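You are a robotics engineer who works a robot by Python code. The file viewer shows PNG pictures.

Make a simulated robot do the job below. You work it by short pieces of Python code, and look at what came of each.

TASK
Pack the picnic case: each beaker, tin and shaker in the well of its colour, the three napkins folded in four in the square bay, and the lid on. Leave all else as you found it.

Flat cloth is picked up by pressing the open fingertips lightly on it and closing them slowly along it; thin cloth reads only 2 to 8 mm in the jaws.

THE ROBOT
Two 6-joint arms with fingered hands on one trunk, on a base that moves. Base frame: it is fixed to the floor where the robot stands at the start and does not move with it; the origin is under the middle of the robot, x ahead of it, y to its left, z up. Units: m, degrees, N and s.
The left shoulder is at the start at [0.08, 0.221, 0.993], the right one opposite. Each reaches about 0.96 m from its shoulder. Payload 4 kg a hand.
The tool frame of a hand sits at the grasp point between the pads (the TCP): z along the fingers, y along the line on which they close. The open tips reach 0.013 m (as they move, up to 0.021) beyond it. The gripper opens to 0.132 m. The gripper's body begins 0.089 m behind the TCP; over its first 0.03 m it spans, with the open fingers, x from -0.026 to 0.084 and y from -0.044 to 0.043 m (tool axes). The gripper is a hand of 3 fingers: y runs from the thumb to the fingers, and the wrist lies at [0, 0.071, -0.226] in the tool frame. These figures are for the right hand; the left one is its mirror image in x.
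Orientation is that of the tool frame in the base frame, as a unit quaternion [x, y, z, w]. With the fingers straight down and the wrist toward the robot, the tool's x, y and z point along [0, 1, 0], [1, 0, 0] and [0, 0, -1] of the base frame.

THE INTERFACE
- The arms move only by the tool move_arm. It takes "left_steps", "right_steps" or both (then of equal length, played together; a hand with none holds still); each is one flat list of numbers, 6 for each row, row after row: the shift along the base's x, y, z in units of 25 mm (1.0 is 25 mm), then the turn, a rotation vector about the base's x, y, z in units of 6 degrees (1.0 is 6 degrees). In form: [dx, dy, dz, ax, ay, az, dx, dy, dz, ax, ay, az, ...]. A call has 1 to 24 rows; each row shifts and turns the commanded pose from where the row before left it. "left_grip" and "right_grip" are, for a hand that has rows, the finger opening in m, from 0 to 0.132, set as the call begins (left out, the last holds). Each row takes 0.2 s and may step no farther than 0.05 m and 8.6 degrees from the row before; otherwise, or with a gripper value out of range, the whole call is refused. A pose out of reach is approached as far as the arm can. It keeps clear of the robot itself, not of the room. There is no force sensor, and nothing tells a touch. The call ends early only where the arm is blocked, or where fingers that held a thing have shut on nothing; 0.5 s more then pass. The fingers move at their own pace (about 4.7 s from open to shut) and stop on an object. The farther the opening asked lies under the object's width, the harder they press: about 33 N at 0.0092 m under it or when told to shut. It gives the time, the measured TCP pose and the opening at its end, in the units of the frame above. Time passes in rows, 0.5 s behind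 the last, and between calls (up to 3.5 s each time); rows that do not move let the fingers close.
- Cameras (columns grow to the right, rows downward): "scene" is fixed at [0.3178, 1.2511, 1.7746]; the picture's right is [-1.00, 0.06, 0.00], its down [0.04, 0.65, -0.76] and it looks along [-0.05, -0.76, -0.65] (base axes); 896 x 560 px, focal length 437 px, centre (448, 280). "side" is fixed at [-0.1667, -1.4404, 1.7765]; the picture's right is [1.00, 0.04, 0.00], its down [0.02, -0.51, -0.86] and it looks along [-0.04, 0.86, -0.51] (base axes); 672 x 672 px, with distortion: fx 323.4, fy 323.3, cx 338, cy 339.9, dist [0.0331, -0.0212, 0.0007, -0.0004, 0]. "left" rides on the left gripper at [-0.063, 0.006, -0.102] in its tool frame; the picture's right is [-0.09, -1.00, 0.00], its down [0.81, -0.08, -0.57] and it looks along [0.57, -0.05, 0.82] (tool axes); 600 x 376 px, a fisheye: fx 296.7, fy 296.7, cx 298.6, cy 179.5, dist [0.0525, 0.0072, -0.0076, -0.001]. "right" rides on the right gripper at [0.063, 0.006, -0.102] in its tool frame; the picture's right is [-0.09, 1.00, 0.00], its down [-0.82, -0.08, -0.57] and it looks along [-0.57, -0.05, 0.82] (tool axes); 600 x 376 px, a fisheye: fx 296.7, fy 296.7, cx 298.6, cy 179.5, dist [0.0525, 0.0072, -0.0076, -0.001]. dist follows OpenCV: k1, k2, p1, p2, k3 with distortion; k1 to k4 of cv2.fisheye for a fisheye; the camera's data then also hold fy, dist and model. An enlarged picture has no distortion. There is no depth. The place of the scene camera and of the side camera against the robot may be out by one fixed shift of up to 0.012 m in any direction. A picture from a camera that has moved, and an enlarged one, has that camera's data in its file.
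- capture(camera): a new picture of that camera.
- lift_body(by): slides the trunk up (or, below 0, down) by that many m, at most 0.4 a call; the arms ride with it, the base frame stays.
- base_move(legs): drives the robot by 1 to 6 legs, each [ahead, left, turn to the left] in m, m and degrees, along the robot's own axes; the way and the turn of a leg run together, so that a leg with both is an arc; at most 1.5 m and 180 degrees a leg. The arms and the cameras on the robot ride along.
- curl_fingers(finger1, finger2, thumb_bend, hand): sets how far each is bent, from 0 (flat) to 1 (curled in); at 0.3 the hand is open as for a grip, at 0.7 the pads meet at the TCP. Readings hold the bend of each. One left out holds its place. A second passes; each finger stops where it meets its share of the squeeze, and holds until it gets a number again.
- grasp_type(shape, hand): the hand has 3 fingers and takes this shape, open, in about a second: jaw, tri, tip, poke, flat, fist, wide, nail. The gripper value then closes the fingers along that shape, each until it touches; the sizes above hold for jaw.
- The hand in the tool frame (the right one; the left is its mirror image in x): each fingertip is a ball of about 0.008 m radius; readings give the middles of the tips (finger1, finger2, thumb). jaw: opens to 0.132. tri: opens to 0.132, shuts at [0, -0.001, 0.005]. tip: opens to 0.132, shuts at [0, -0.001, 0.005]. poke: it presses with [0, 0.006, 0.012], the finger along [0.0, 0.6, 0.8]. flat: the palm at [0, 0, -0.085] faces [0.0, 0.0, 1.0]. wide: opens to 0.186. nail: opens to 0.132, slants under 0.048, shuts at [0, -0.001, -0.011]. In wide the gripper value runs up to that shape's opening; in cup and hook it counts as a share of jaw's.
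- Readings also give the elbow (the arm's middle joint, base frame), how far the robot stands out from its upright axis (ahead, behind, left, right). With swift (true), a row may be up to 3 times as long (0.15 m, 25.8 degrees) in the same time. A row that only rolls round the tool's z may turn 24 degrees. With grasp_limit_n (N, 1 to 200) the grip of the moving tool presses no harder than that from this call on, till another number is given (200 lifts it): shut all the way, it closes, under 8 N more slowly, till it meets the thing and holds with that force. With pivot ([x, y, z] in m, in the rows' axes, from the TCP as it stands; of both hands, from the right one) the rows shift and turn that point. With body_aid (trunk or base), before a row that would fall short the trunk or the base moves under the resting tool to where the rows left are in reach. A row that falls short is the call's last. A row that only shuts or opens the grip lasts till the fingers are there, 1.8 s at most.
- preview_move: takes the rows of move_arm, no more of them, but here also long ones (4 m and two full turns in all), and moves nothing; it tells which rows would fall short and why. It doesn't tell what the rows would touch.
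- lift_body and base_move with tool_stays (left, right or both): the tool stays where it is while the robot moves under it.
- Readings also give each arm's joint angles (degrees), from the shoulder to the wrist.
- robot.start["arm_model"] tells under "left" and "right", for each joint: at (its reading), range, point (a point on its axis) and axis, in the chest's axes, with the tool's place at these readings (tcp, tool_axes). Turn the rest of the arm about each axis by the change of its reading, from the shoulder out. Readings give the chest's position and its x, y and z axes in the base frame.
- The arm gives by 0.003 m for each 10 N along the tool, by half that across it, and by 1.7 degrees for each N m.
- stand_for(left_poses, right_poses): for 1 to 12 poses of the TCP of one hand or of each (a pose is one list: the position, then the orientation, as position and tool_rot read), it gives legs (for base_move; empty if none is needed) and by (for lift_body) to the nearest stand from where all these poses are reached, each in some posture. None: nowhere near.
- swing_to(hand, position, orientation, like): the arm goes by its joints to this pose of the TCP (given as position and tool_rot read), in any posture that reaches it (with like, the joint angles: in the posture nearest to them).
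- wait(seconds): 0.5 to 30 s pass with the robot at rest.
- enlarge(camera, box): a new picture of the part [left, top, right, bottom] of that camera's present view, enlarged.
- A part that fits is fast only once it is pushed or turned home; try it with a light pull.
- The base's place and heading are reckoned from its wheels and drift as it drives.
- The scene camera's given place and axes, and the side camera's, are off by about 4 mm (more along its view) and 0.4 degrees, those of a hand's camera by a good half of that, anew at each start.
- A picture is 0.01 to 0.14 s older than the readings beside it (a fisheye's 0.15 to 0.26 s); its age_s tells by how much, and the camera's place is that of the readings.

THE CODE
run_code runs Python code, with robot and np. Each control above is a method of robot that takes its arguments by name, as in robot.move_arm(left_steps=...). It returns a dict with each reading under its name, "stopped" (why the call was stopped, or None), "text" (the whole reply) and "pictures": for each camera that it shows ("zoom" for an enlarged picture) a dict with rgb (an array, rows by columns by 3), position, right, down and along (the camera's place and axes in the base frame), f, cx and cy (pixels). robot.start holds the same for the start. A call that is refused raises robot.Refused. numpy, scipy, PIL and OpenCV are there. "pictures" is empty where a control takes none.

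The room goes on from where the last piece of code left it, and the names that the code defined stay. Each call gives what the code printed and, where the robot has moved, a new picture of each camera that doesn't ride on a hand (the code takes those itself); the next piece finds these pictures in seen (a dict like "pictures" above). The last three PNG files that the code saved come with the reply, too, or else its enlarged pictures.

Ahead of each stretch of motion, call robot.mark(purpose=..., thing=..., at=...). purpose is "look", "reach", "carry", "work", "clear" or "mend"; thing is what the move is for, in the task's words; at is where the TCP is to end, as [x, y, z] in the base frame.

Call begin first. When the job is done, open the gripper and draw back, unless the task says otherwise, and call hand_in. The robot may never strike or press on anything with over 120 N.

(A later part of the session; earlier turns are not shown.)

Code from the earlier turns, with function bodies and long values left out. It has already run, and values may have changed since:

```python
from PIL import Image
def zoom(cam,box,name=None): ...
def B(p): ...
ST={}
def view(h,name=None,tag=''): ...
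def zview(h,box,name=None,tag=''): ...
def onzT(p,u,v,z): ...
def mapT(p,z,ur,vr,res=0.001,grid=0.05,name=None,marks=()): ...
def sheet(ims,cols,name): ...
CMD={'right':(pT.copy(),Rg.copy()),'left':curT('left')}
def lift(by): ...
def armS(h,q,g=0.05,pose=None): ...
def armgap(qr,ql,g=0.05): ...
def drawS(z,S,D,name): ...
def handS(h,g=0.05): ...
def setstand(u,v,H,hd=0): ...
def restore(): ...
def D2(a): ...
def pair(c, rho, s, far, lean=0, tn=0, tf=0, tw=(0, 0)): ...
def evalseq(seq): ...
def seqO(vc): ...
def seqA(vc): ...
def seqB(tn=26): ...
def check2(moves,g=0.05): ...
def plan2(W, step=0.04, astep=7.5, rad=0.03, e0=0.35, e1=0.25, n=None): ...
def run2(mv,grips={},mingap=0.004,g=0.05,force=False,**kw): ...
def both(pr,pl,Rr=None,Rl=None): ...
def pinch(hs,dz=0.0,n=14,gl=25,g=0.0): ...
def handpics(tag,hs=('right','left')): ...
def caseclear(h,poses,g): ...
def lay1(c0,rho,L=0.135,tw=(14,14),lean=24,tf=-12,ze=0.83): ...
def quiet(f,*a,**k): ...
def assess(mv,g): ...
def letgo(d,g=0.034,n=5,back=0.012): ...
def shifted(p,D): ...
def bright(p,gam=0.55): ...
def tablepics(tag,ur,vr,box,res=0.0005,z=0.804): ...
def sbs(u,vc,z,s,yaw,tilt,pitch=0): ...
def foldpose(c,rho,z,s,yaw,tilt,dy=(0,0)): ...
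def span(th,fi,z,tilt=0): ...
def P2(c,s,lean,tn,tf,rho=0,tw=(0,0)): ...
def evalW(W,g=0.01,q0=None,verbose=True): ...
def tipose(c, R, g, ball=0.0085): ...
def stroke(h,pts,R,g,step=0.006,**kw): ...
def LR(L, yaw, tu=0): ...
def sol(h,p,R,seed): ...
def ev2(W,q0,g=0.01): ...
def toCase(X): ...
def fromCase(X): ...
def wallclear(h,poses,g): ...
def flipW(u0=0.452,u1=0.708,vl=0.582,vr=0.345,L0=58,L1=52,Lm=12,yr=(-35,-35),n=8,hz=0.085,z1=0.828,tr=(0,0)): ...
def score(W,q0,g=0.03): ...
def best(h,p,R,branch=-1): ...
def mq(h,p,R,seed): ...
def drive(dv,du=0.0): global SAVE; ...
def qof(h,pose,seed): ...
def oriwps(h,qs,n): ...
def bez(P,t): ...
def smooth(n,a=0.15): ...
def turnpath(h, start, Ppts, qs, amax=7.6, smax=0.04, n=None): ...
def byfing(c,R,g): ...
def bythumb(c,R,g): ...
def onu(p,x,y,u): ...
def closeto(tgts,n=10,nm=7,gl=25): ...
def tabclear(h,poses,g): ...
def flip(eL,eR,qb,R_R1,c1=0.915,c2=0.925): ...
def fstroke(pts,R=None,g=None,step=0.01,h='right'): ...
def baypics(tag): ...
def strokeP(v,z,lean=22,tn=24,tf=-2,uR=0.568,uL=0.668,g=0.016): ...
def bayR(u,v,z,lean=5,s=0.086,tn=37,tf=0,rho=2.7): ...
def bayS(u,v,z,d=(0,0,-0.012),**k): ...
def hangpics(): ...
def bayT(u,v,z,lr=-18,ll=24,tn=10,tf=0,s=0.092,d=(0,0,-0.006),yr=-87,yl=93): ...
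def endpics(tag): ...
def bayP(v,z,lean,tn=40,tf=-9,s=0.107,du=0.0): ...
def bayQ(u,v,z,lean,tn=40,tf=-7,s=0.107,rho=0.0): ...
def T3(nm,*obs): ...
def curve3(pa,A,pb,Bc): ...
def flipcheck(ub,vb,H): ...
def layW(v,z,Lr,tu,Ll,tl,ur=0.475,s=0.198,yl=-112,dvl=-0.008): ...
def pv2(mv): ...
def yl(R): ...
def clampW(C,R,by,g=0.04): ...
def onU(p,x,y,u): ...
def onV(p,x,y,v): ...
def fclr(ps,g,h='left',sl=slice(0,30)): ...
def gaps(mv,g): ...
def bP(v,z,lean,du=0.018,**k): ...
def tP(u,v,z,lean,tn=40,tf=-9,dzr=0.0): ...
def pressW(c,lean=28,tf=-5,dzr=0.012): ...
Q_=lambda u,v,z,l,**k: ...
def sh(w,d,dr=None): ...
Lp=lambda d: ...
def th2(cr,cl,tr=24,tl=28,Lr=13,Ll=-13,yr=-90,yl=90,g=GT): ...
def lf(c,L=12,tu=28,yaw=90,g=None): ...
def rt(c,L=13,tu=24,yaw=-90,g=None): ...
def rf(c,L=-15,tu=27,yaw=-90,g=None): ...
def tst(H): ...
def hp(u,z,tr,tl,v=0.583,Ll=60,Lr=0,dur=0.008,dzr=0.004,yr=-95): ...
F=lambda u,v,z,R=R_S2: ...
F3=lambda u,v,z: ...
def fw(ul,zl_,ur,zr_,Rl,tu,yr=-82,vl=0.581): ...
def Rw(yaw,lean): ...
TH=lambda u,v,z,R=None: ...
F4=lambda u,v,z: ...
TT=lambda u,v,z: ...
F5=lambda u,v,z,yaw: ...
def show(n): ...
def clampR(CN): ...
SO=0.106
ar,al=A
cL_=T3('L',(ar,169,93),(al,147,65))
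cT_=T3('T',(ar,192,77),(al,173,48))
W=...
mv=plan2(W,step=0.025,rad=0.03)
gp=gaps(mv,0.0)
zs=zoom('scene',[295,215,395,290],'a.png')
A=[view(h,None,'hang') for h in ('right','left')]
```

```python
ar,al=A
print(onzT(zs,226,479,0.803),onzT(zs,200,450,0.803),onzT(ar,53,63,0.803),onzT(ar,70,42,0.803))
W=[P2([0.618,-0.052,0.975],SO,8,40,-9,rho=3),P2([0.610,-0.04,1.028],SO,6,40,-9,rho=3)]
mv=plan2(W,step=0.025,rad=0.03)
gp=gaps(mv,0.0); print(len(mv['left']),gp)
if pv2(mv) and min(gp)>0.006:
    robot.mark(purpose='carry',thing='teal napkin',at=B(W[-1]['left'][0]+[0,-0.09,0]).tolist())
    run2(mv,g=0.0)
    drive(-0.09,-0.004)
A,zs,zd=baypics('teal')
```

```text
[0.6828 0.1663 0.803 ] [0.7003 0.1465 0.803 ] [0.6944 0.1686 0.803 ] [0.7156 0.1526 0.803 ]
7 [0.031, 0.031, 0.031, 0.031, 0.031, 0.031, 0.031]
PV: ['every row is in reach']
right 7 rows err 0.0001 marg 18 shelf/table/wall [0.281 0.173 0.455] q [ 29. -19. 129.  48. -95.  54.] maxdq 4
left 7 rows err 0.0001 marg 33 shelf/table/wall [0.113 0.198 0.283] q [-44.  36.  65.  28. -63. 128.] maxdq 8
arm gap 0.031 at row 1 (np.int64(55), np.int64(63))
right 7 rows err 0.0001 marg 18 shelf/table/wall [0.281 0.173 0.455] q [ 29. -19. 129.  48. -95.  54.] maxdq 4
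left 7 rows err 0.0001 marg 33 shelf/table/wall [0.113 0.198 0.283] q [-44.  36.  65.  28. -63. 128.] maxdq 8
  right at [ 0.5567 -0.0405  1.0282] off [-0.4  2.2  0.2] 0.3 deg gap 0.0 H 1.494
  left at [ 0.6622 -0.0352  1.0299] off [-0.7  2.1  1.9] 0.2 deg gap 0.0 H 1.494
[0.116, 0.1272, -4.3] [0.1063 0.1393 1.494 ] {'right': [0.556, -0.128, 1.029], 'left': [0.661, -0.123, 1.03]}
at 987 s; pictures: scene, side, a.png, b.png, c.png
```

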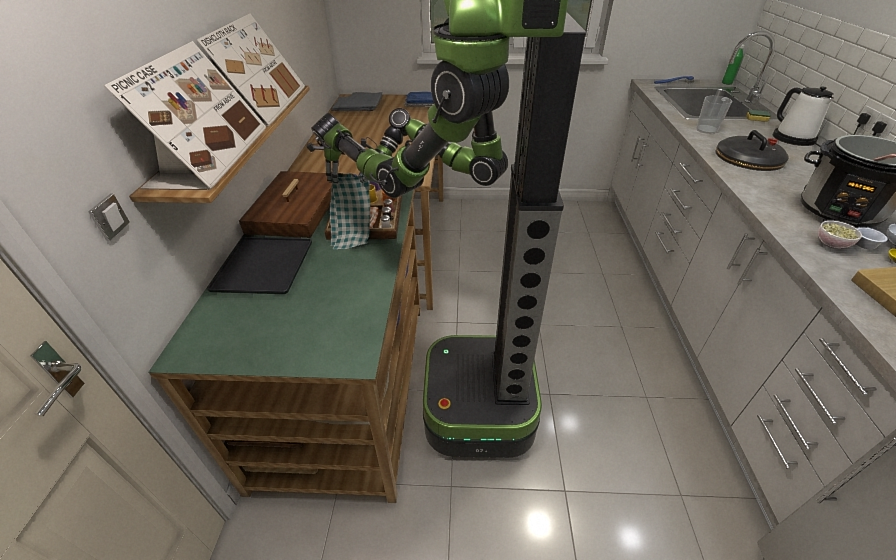

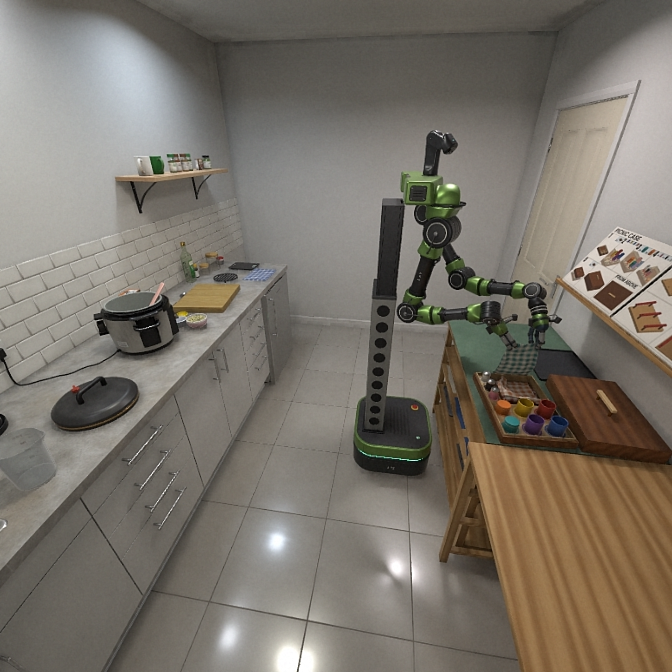

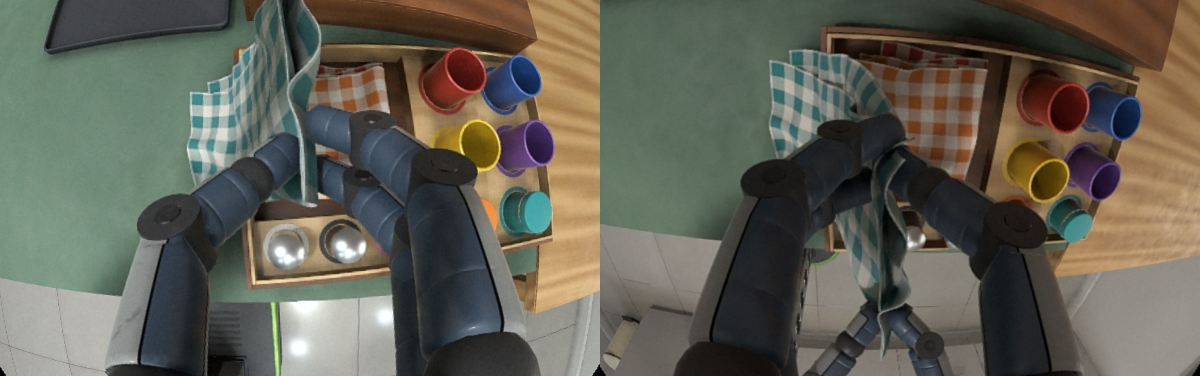

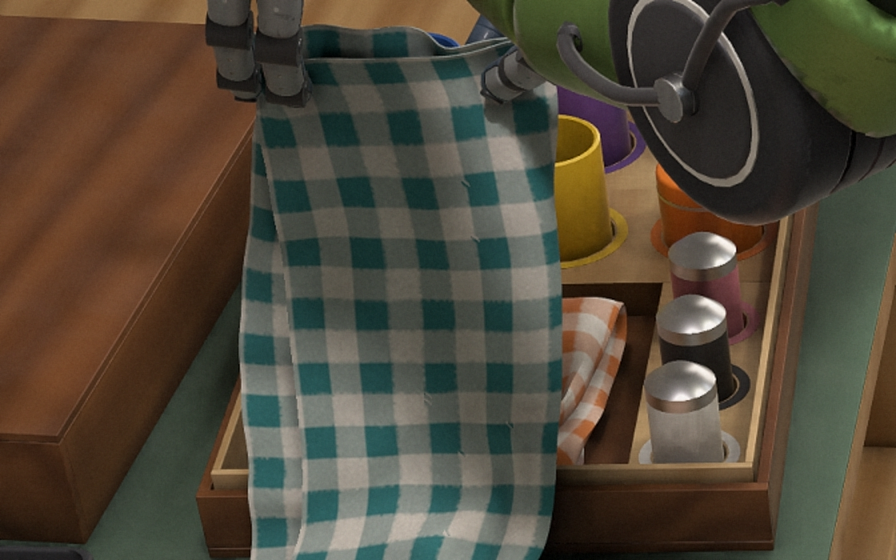

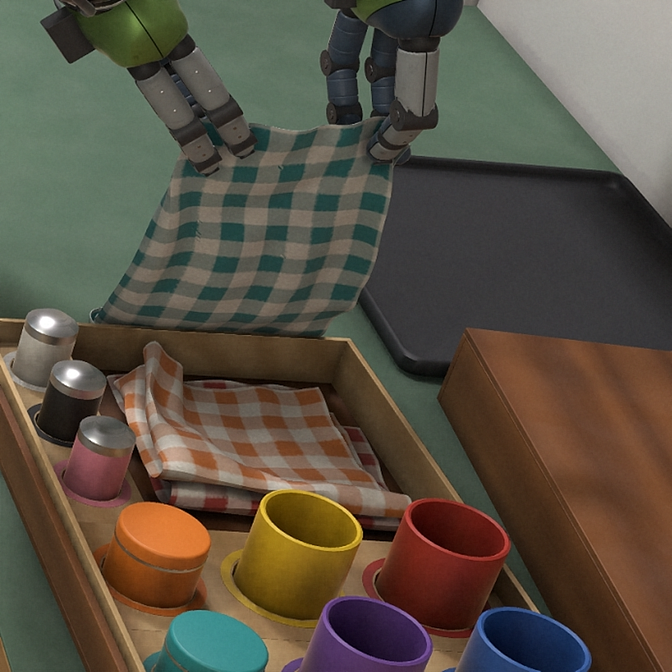

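```python
robot.mark(purpose='carry',thing='teal napkin',at=B(CMD['left'][0]+[0,-0.06,0]).tolist())
drive(-0.06,-0.002)
A,zs,zd=baypics('teal')
zs=zoom('scene',[315,195,405,260],'b.png')
```

```text
[0.1109, 0.0656, -4.2] [0.1063 0.0793 1.494 ] {'right': [0.556, -0.188, 1.029], 'left': [0.661, -0.182, 1.03]}
at 990 s; pictures: scene, side, a.png, c.png, b.png
```

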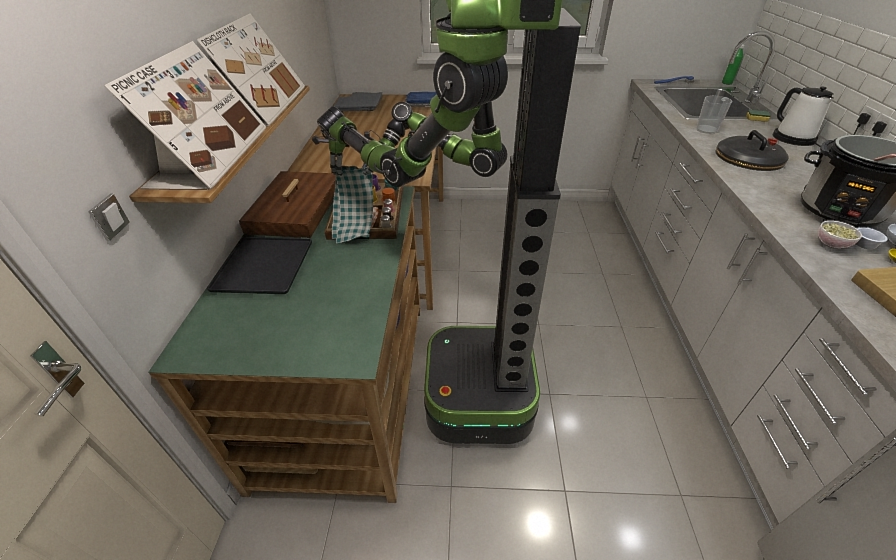

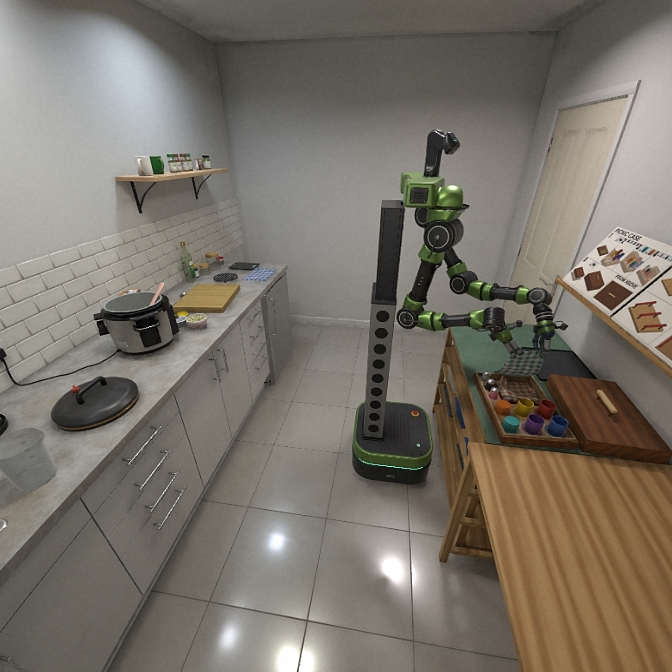

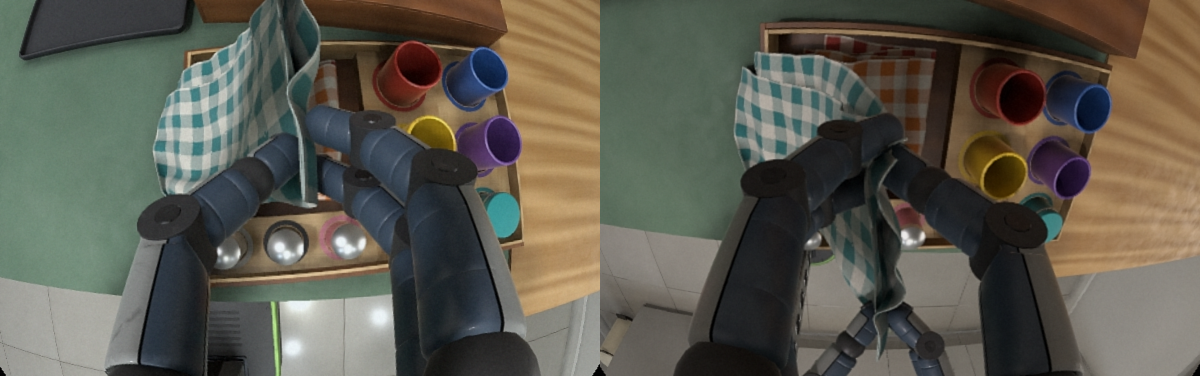

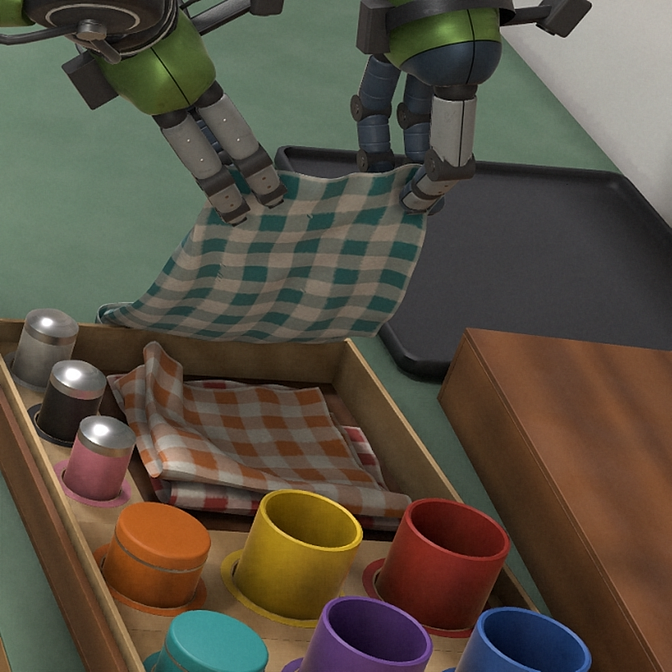

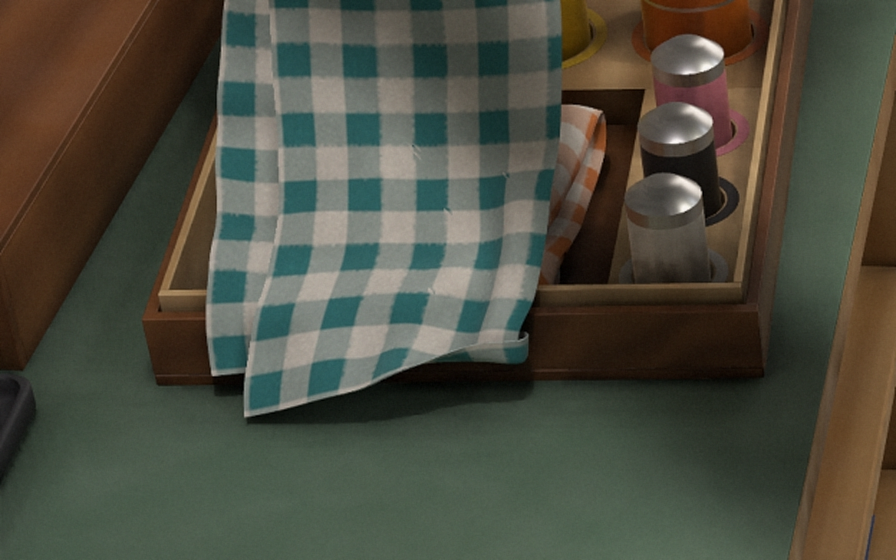

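```python
ar,al=A
zl=zview('left',[120,5,260,145],'a.png')
W=[P2([0.610,-0.215,1.030],SO,6,40,-9,rho=3),P2([0.613,-0.25,1.0],SO,8,40,-9,rho=3),P2([0.617,-0.279,0.988],SO,10,40,-8,rho=2)]
mv=plan2(W,step=0.02,rad=0.02)
print(len(mv['left'])); check2(mv,0.0); pv2(mv)
q={h:np.array(ST[h+'_joint angles']) for h in ('right','left')}
ev2(W+[Q_(0.616,-0.238,0.934,12,rho=1),Q_(0.615,-0.19,0.913,12),Q_(0.614,-0.16,0.889,10),Q_(0.614,-0.147,0.87,8,tf=-6)],q)
```

```text
8
right 8 rows err 0.0001 marg 16 shelf/table/wall [0.281 0.232 0.464] q [ 41. -13. 117.  47. -99.  41.] maxdq 3
left 8 rows err 0.0025 marg 19 shelf/table/wall [0.113 0.258 0.291] q [-48.  56.  21.  42. -40. 112.] maxdq 9
arm gap 0.030 at row 0 (np.int64(55), np.int64(63))
PV: ['every row is in reach']
r e0.000 m15 [34, -17, 127, 50, -99, 52] c[0.28, 0.27, 0.47] l e0.000 m44 [-45, 40, 58, 28, -60, 128] c[0.11, 0.3, 0.3] gap 0.031 55 63
r e0.000 m15 [38, -15, 121, 49, -99, 44] c[0.28, 0.24, 0.47] l e0.000 m40 [-47, 46, 42, 33, -49, 123] c[0.12, 0.27, 0.3] gap 0.031 55 63
r e0.000 m16 [41, -13, 117, 47, -99, 41] c[0.28, 0.23, 0.46] l e0.002 m15 [-48, 57, 17, 44, -38, 109] c[0.12, 0.26, 0.29] gap 0.031 55 63
r e0.000 m30 [33, -18, 113, 44, -85, 39] c[0.3, 0.18, 0.46] l e0.002 m11 [-44, 54, 13, 57, -37, 94] c[0.15, 0.2, 0.29] gap 0.034 55 63
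r e0.000 m35 [23, -21, 112, 42, -74, 45] c[0.31, 0.16, 0.47] l e0.000 m33 [-41, 41, 35, 50, -46, 100] c[0.16, 0.18, 0.29] gap 0.035 55 63
r e0.000 m38 [17, -22, 108, 44, -68, 46] c[0.32, 0.13, 0.47] l e0.000 m34 [-39, 38, 36, 49, -46, 99] c[0.16, 0.16, 0.29] gap 0.035 55 63
r e0.000 m42 [16, -22, 104, 47, -65, 45] c[0.33, 0.11, 0.47] l e0.000 m26 [-39, 41, 29, 51, -45, 96] c[0.16, 0.14, 0.29] gap 0.037 55 63
at 990 s; pictures: scene, side, a.png
```

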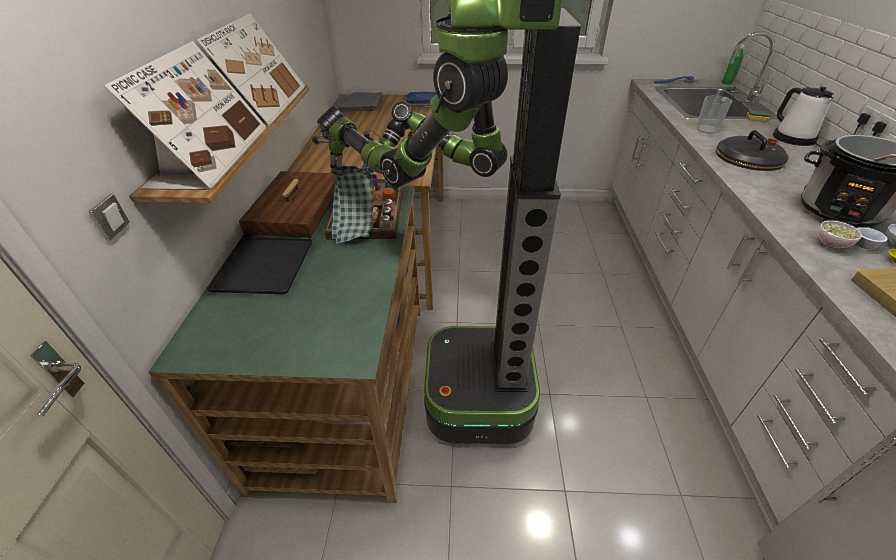

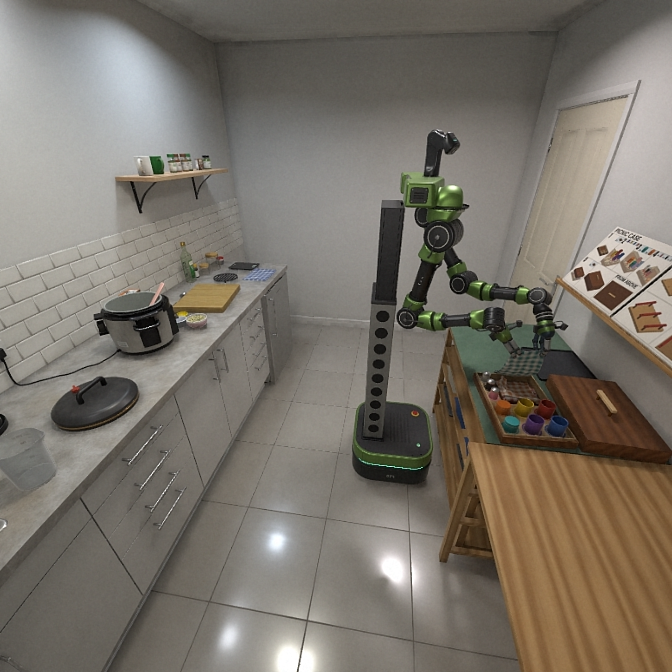

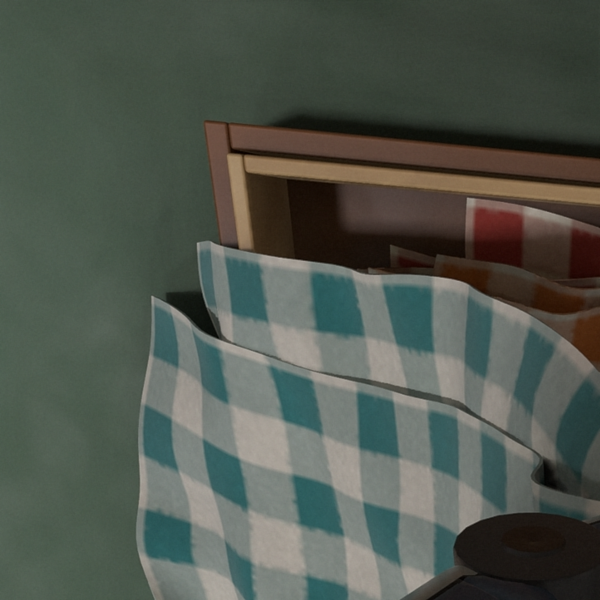

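```python
print('rim corner',onzT(zl,228,153,0.843))
robot.mark(purpose='carry',thing='teal napkin',at=B(CMD['left'][0]+[0,-0.032,0]).tolist())
drive(-0.032,-0.001)
A,zs,zd=baypics('teal')
zs=zoom('scene',[315,195,405,260],'b.png')
```

```text
rim corner [ 0.7107 -0.0707  0.843 ]
[0.1071, 0.0369, -4.0] [0.106  0.0464 1.494 ] {'right': [0.556, -0.22, 1.029], 'left': [0.661, -0.214, 1.03]}
at 992 s; pictures: scene, side, a.png, c.png, b.png
```

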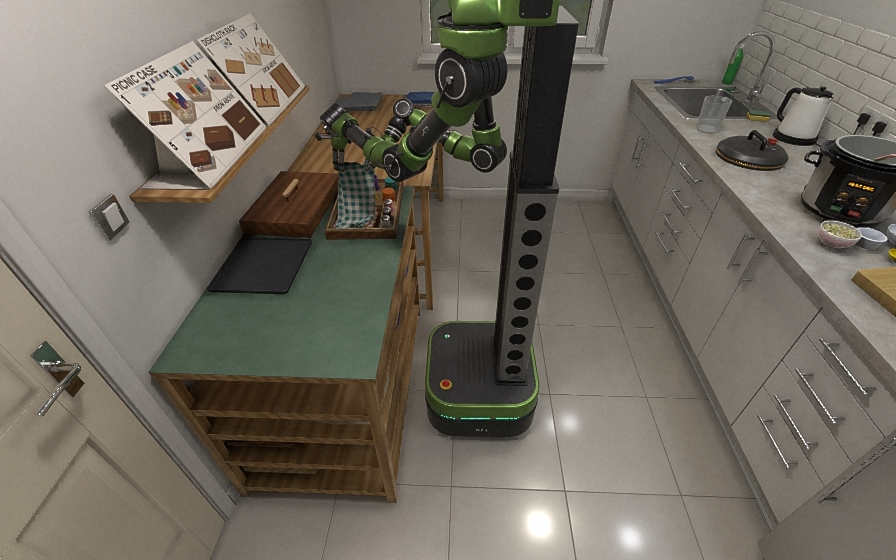

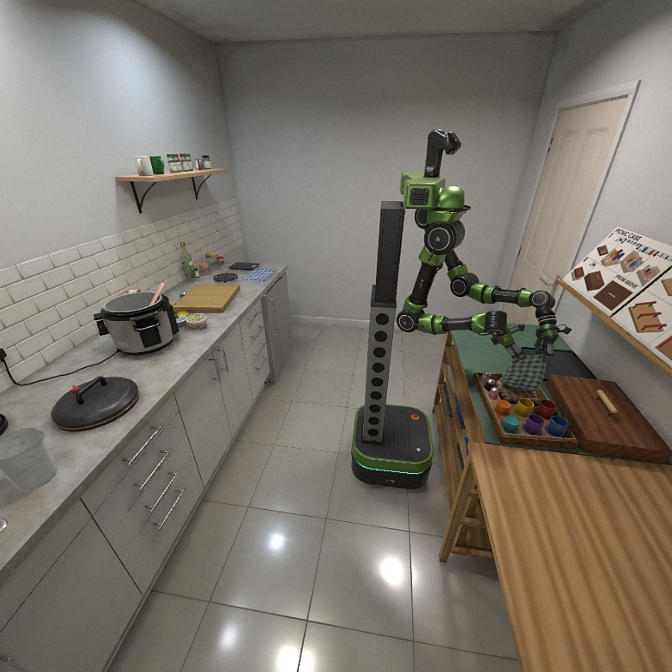

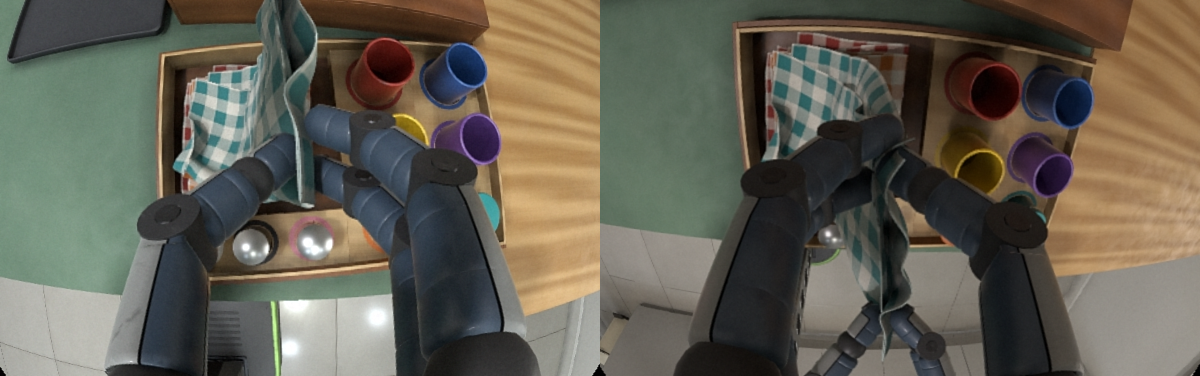

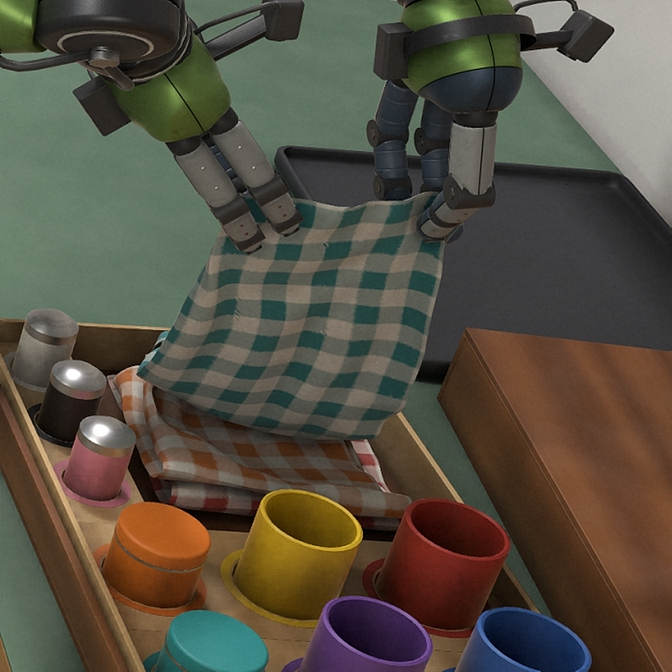

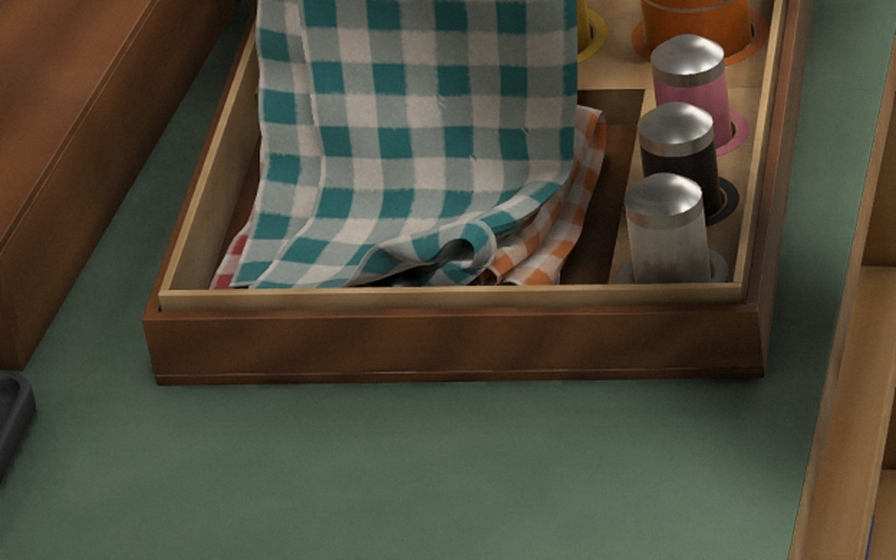

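```python
zr=zview('right',[150,40,310,210],'a.png'); zl=zview('left',[130,15,300,185],'b.png')
zs=zoom('scene',[330,200,390,240],'c.png')
```

```text
at 992 s; pictures: a.png, b.png, c.png
```

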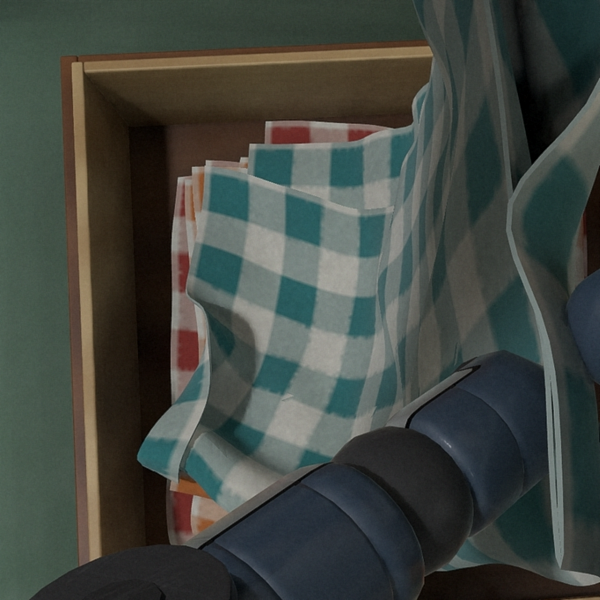

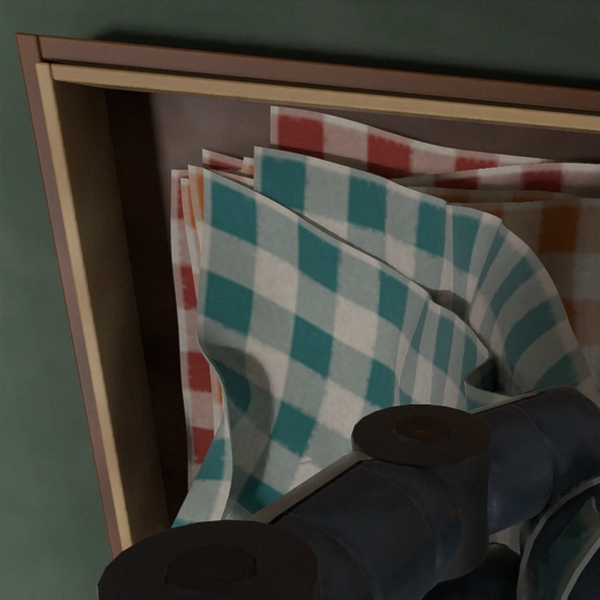

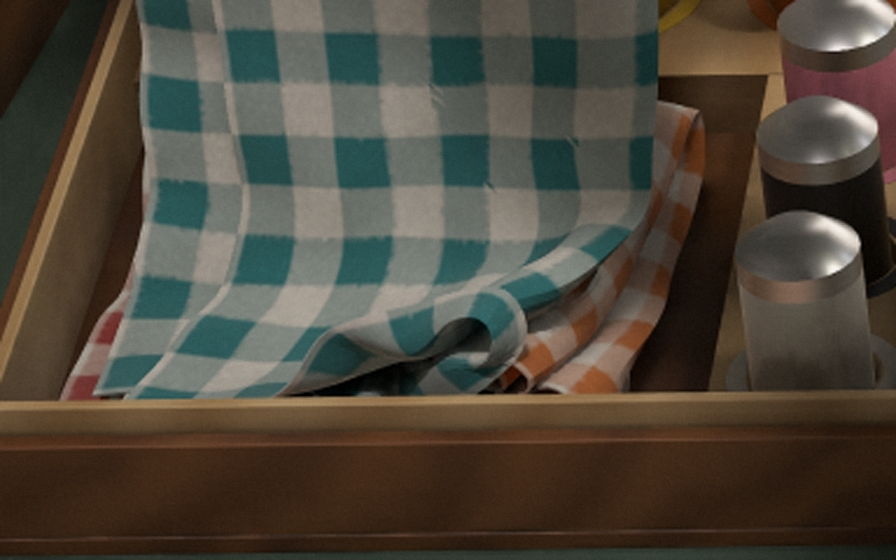

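```python
a=T3('L',(zr,206,166),(zl,203,164)); b=T3('T',(zr,249,143),(zl,254,147)); print(a-b,np.linalg.norm(a-b))
T3('rim',(zr,71,61),(zl,36,63))
print('rim',onzT(zr,71,61,0.843),onzT(zl,36,63,0.843))
T3('loop',(zr,140,452),(zs,470,292)); T3('loop2',(zr,178,478),(zs,523,330))
print(onzT(zs,5,402,0.843))
```

```text
L [ 0.6899 -0.1086  0.8179] [0.0005, 0.0005]
T [ 0.6973 -0.125   0.821 ] [0.0007, 0.0007]
[-0.0074  0.0164 -0.0031] 0.0182197863178645
rim [ 0.7104 -0.075   0.8504] [0.0009, 0.0009]
rim [ 0.7147 -0.0706  0.843 ] [ 0.7105 -0.0729  0.843 ]
loop [ 0.5732 -0.1063  0.8641] [0.0051, 0.0051]
loop2 [ 0.5645 -0.1127  0.8479] [0.0076, 0.0076]
[ 0.6918 -0.079   0.843 ]
at 992 s; pictures: none, as the robot has not moved
```

```python
W=[P2([0.618,-0.246,0.999],SO,8,40,-9,rho=3),Q_(0.626,-0.274,0.985,10,tf=-8,rho=2)]
mv=plan2(W,step=0.018,rad=0.02)
gp=gaps(mv,0.0); print(len(mv['left']),gp)
if pv2(mv) and min(gp)>0.006:
    robot.mark(purpose='work',thing='teal napkin',at=B(W[-1]['left'][0]).tolist())
    run2(mv,g=0.0)
    lift(-0.037); SAVE={k:ST[k] for k in ('chest position','chest axes')}
A,zs,zd=baypics('teal')
```

```text
7 [0.03, 0.03, 0.03, 0.031, 0.032, 0.032, 0.033]
PV: ['every row is in reach']
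right 7 rows err 0.0001 marg 19 shelf/table/wall [0.273 0.229 0.455] q [ 34. -15. 119.  46. -93.  45.] maxdq 2
left 7 rows err 0.0000 marg 33 shelf/table/wall [0.113 0.254 0.281] q [-45.  48.  35.  40. -47. 114.] maxdq 6
arm gap 0.030 at row 0 (np.int64(55), np.int64(63))
right 7 rows err 0.0001 marg 19 shelf/table/wall [0.273 0.229 0.455] q [ 34. -15. 119.  46. -93.  45.] maxdq 2
left 7 rows err 0.0000 marg 33 shelf/table/wall [0.113 0.254 0.281] q [-45.  48.  35.  40. -47. 114.] maxdq 6
  right at [ 0.5732 -0.2765  0.9845] off [ 0.2 -0.6 -0.5] 0.5 deg gap 0.0 H 1.494
  left at [ 0.6788 -0.2732  0.9839] off [-0.2 -1.1 -1.1] 0.2 deg gap 0.0 H 1.494
right off [ 0.4 -0.4  0.5]
left off [ 0.3 -1.  -0.2]
at 995 s; pictures: scene, side, a.png, b.png, c.png
```

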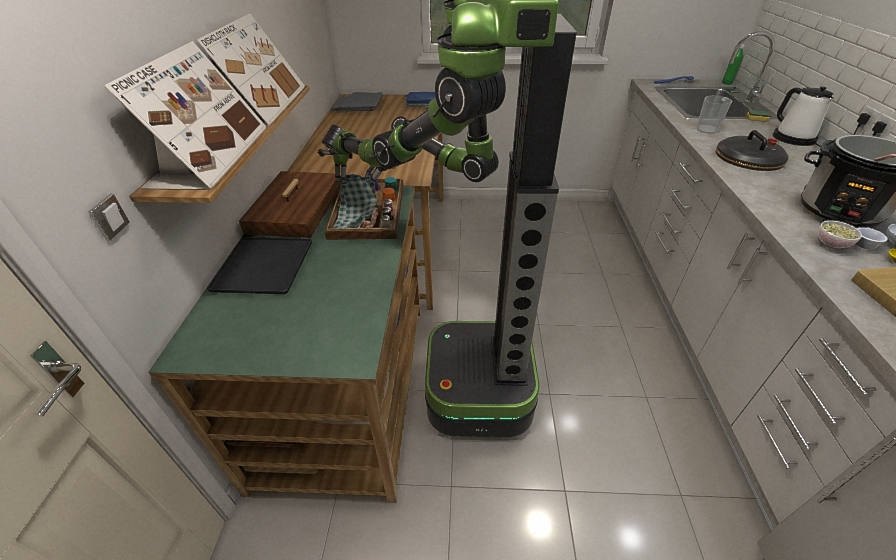

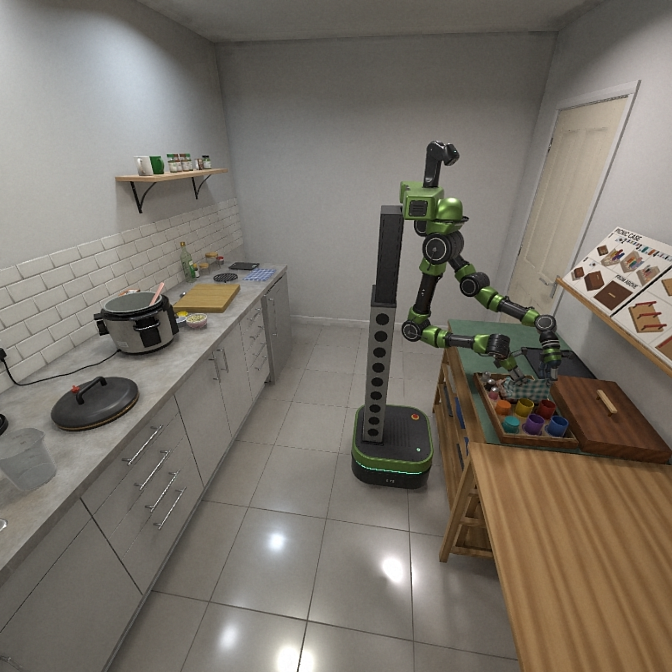

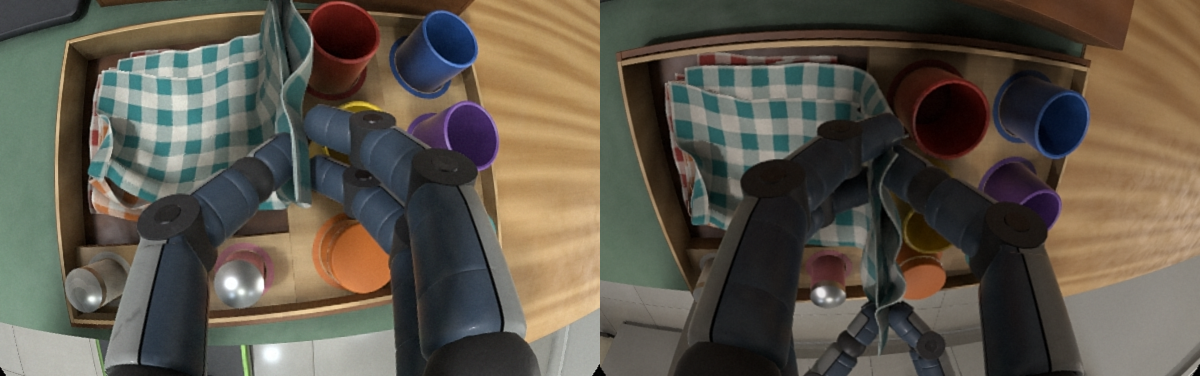

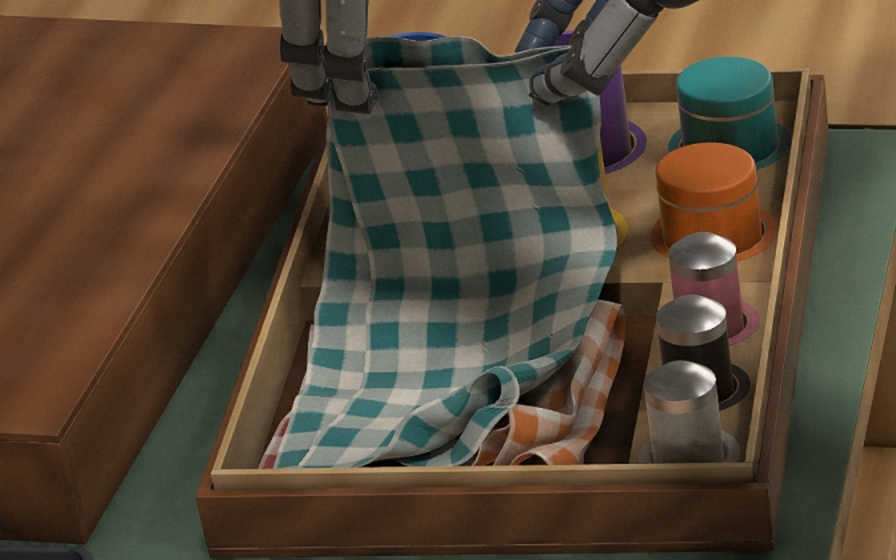

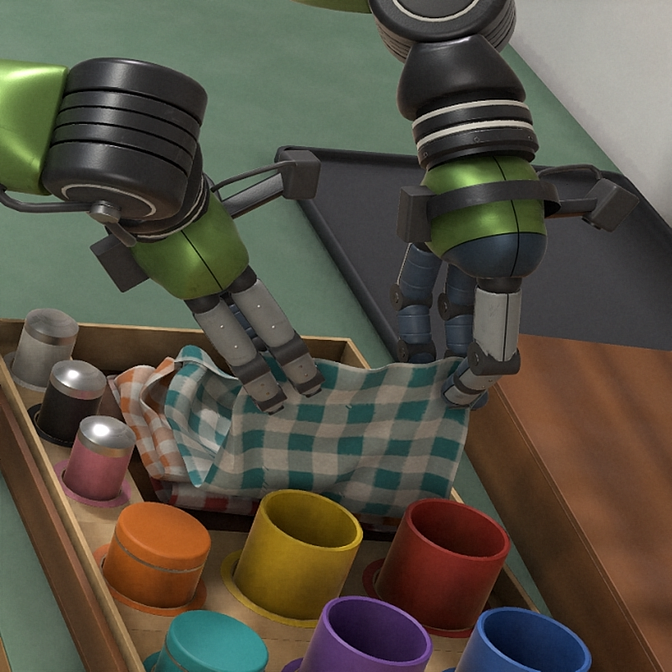

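```python
zr=zview('right',[70,90,210,230],'a.png'); zl=zview('left',[50,100,190,240],'b.png')
zs=zoom('scene',[340,200,390,235],'c.png')
```

```text
at 995 s; pictures: a.png, b.png, c.png
```

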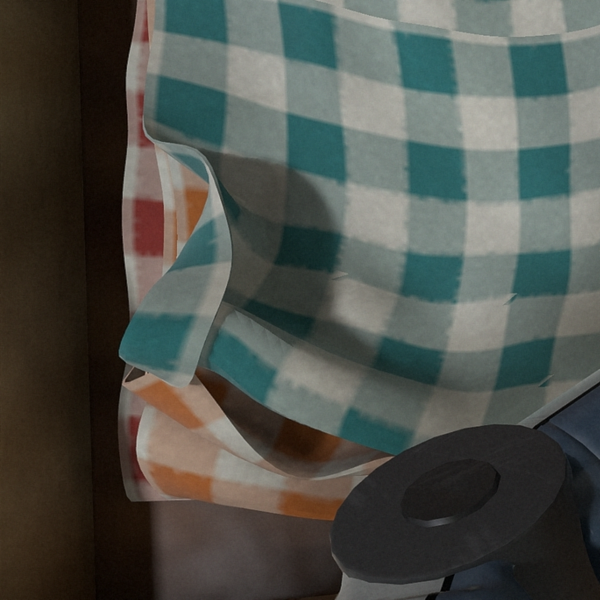

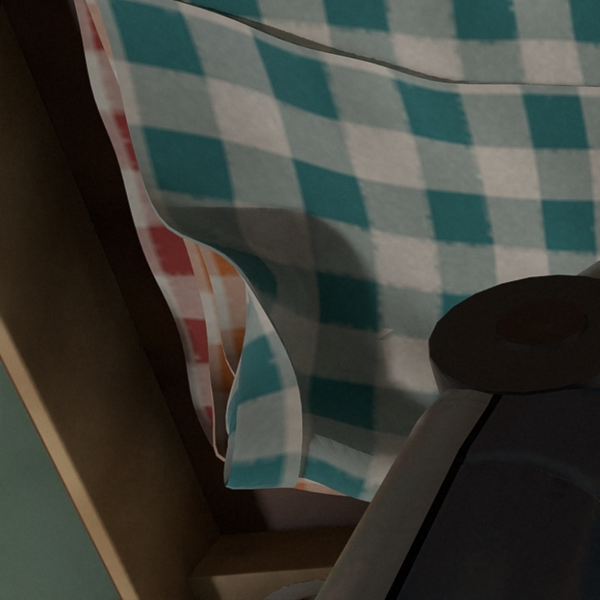

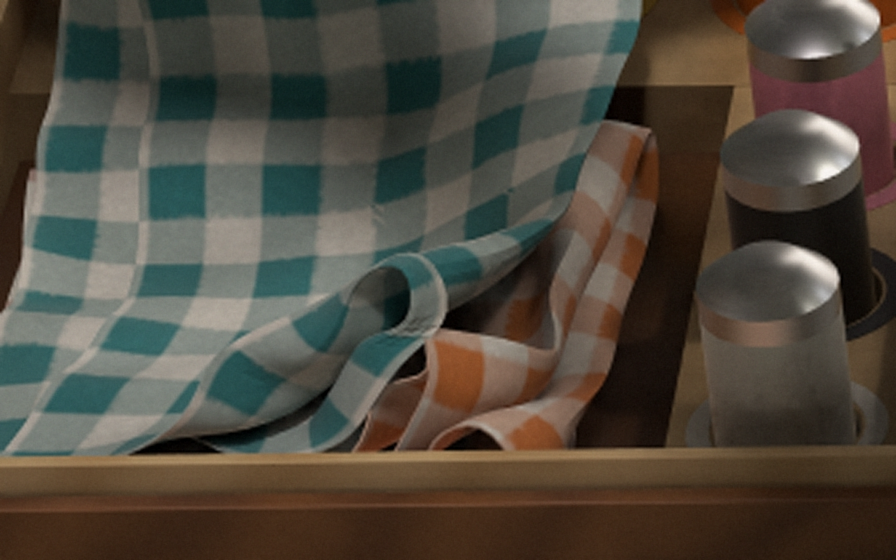

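```python
T3('bend',(zr,122,357),(zl,226,486)); T3('hem',(zr,185,387),(zl,297,487)); T3('arch',(zr,200,152),(zl,238,262)); T3('foot',(zr,146,130),(zl,160,218))
T3('or',(zr,124,380),(zl,217,455))
al=A[1]; ar=A[0]
T3('Lc',(ar,101,75),(al,66,82)); T3('Tc',(ar,119,59),(al,85,67))
```

```text
bend [ 0.5823 -0.1289  0.8624] [0.0011, 0.0011]
hem [ 0.5764 -0.1389  0.8562] [0.0025, 0.0025]
arch [ 0.6322 -0.1318  0.8428] [0.0019, 0.0019]
foot [ 0.6397 -0.1151  0.8361] [0.0013, 0.0013]
or [ 0.5793 -0.1184  0.8454] [0.0012, 0.0012]
Lc [ 0.6873 -0.0979  0.8109] [0.0006, 0.0006]
Tc [ 0.6998 -0.1198  0.8162] [0.0012, 0.0012]
at 995 s; pictures: none, as the robot has not moved
```

```python
W=[Q_(0.626,-0.238,0.928,12,rho=1),Q_(0.626,-0.19,0.906,12),Q_(0.626,-0.162,0.882,10)]
mv=plan2(W,step=0.02,rad=0.025)
gp=gaps(mv,0.0); print(len(mv['left']),gp)
if pv2(mv) and min(gp)>0.006:
    robot.mark(purpose='work',thing='teal napkin',at=B(W[-1]['left'][0]).tolist())
    run2(mv,g=0.0)
A,zs,zd=baypics('teal')
```

```text
9 [0.033, 0.034, 0.035, 0.035, 0.035, 0.035, 0.035, 0.035, 0.035]
PV: ['every row is in reach']
right 9 rows err 0.0001 marg 24 shelf/table/wall [0.284 0.126 0.454] q [  9. -22. 113.  40. -66.  56.] maxdq 5
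left 9 rows err 0.0001 marg 36 shelf/table/wall [0.137 0.151 0.278] q [-36.  33.  50.  45. -55. 105.] maxdq 3
arm gap 0.033 at row 0 (np.int64(55), np.int64(63))
right 9 rows err 0.0001 marg 24 shelf/table/wall [0.284 0.126 0.454] q [  9. -22. 113.  40. -66.  56.] maxdq 5
left 9 rows err 0.0001 marg 36 shelf/table/wall [0.137 0.151 0.278] q [-36.  33.  50.  45. -55. 105.] maxdq 3
  right at [ 0.5728 -0.163   0.8815] off [-0.2 -1.  -0.5] 0.3 deg gap 0.0 H 1.4573
  left at [ 0.6787 -0.1625  0.881 ] off [-0.3 -0.5 -1. ] 0.2 deg gap 0.0 H 1.4573
at 997 s; pictures: scene, side, a.png, b.png, c.png
```

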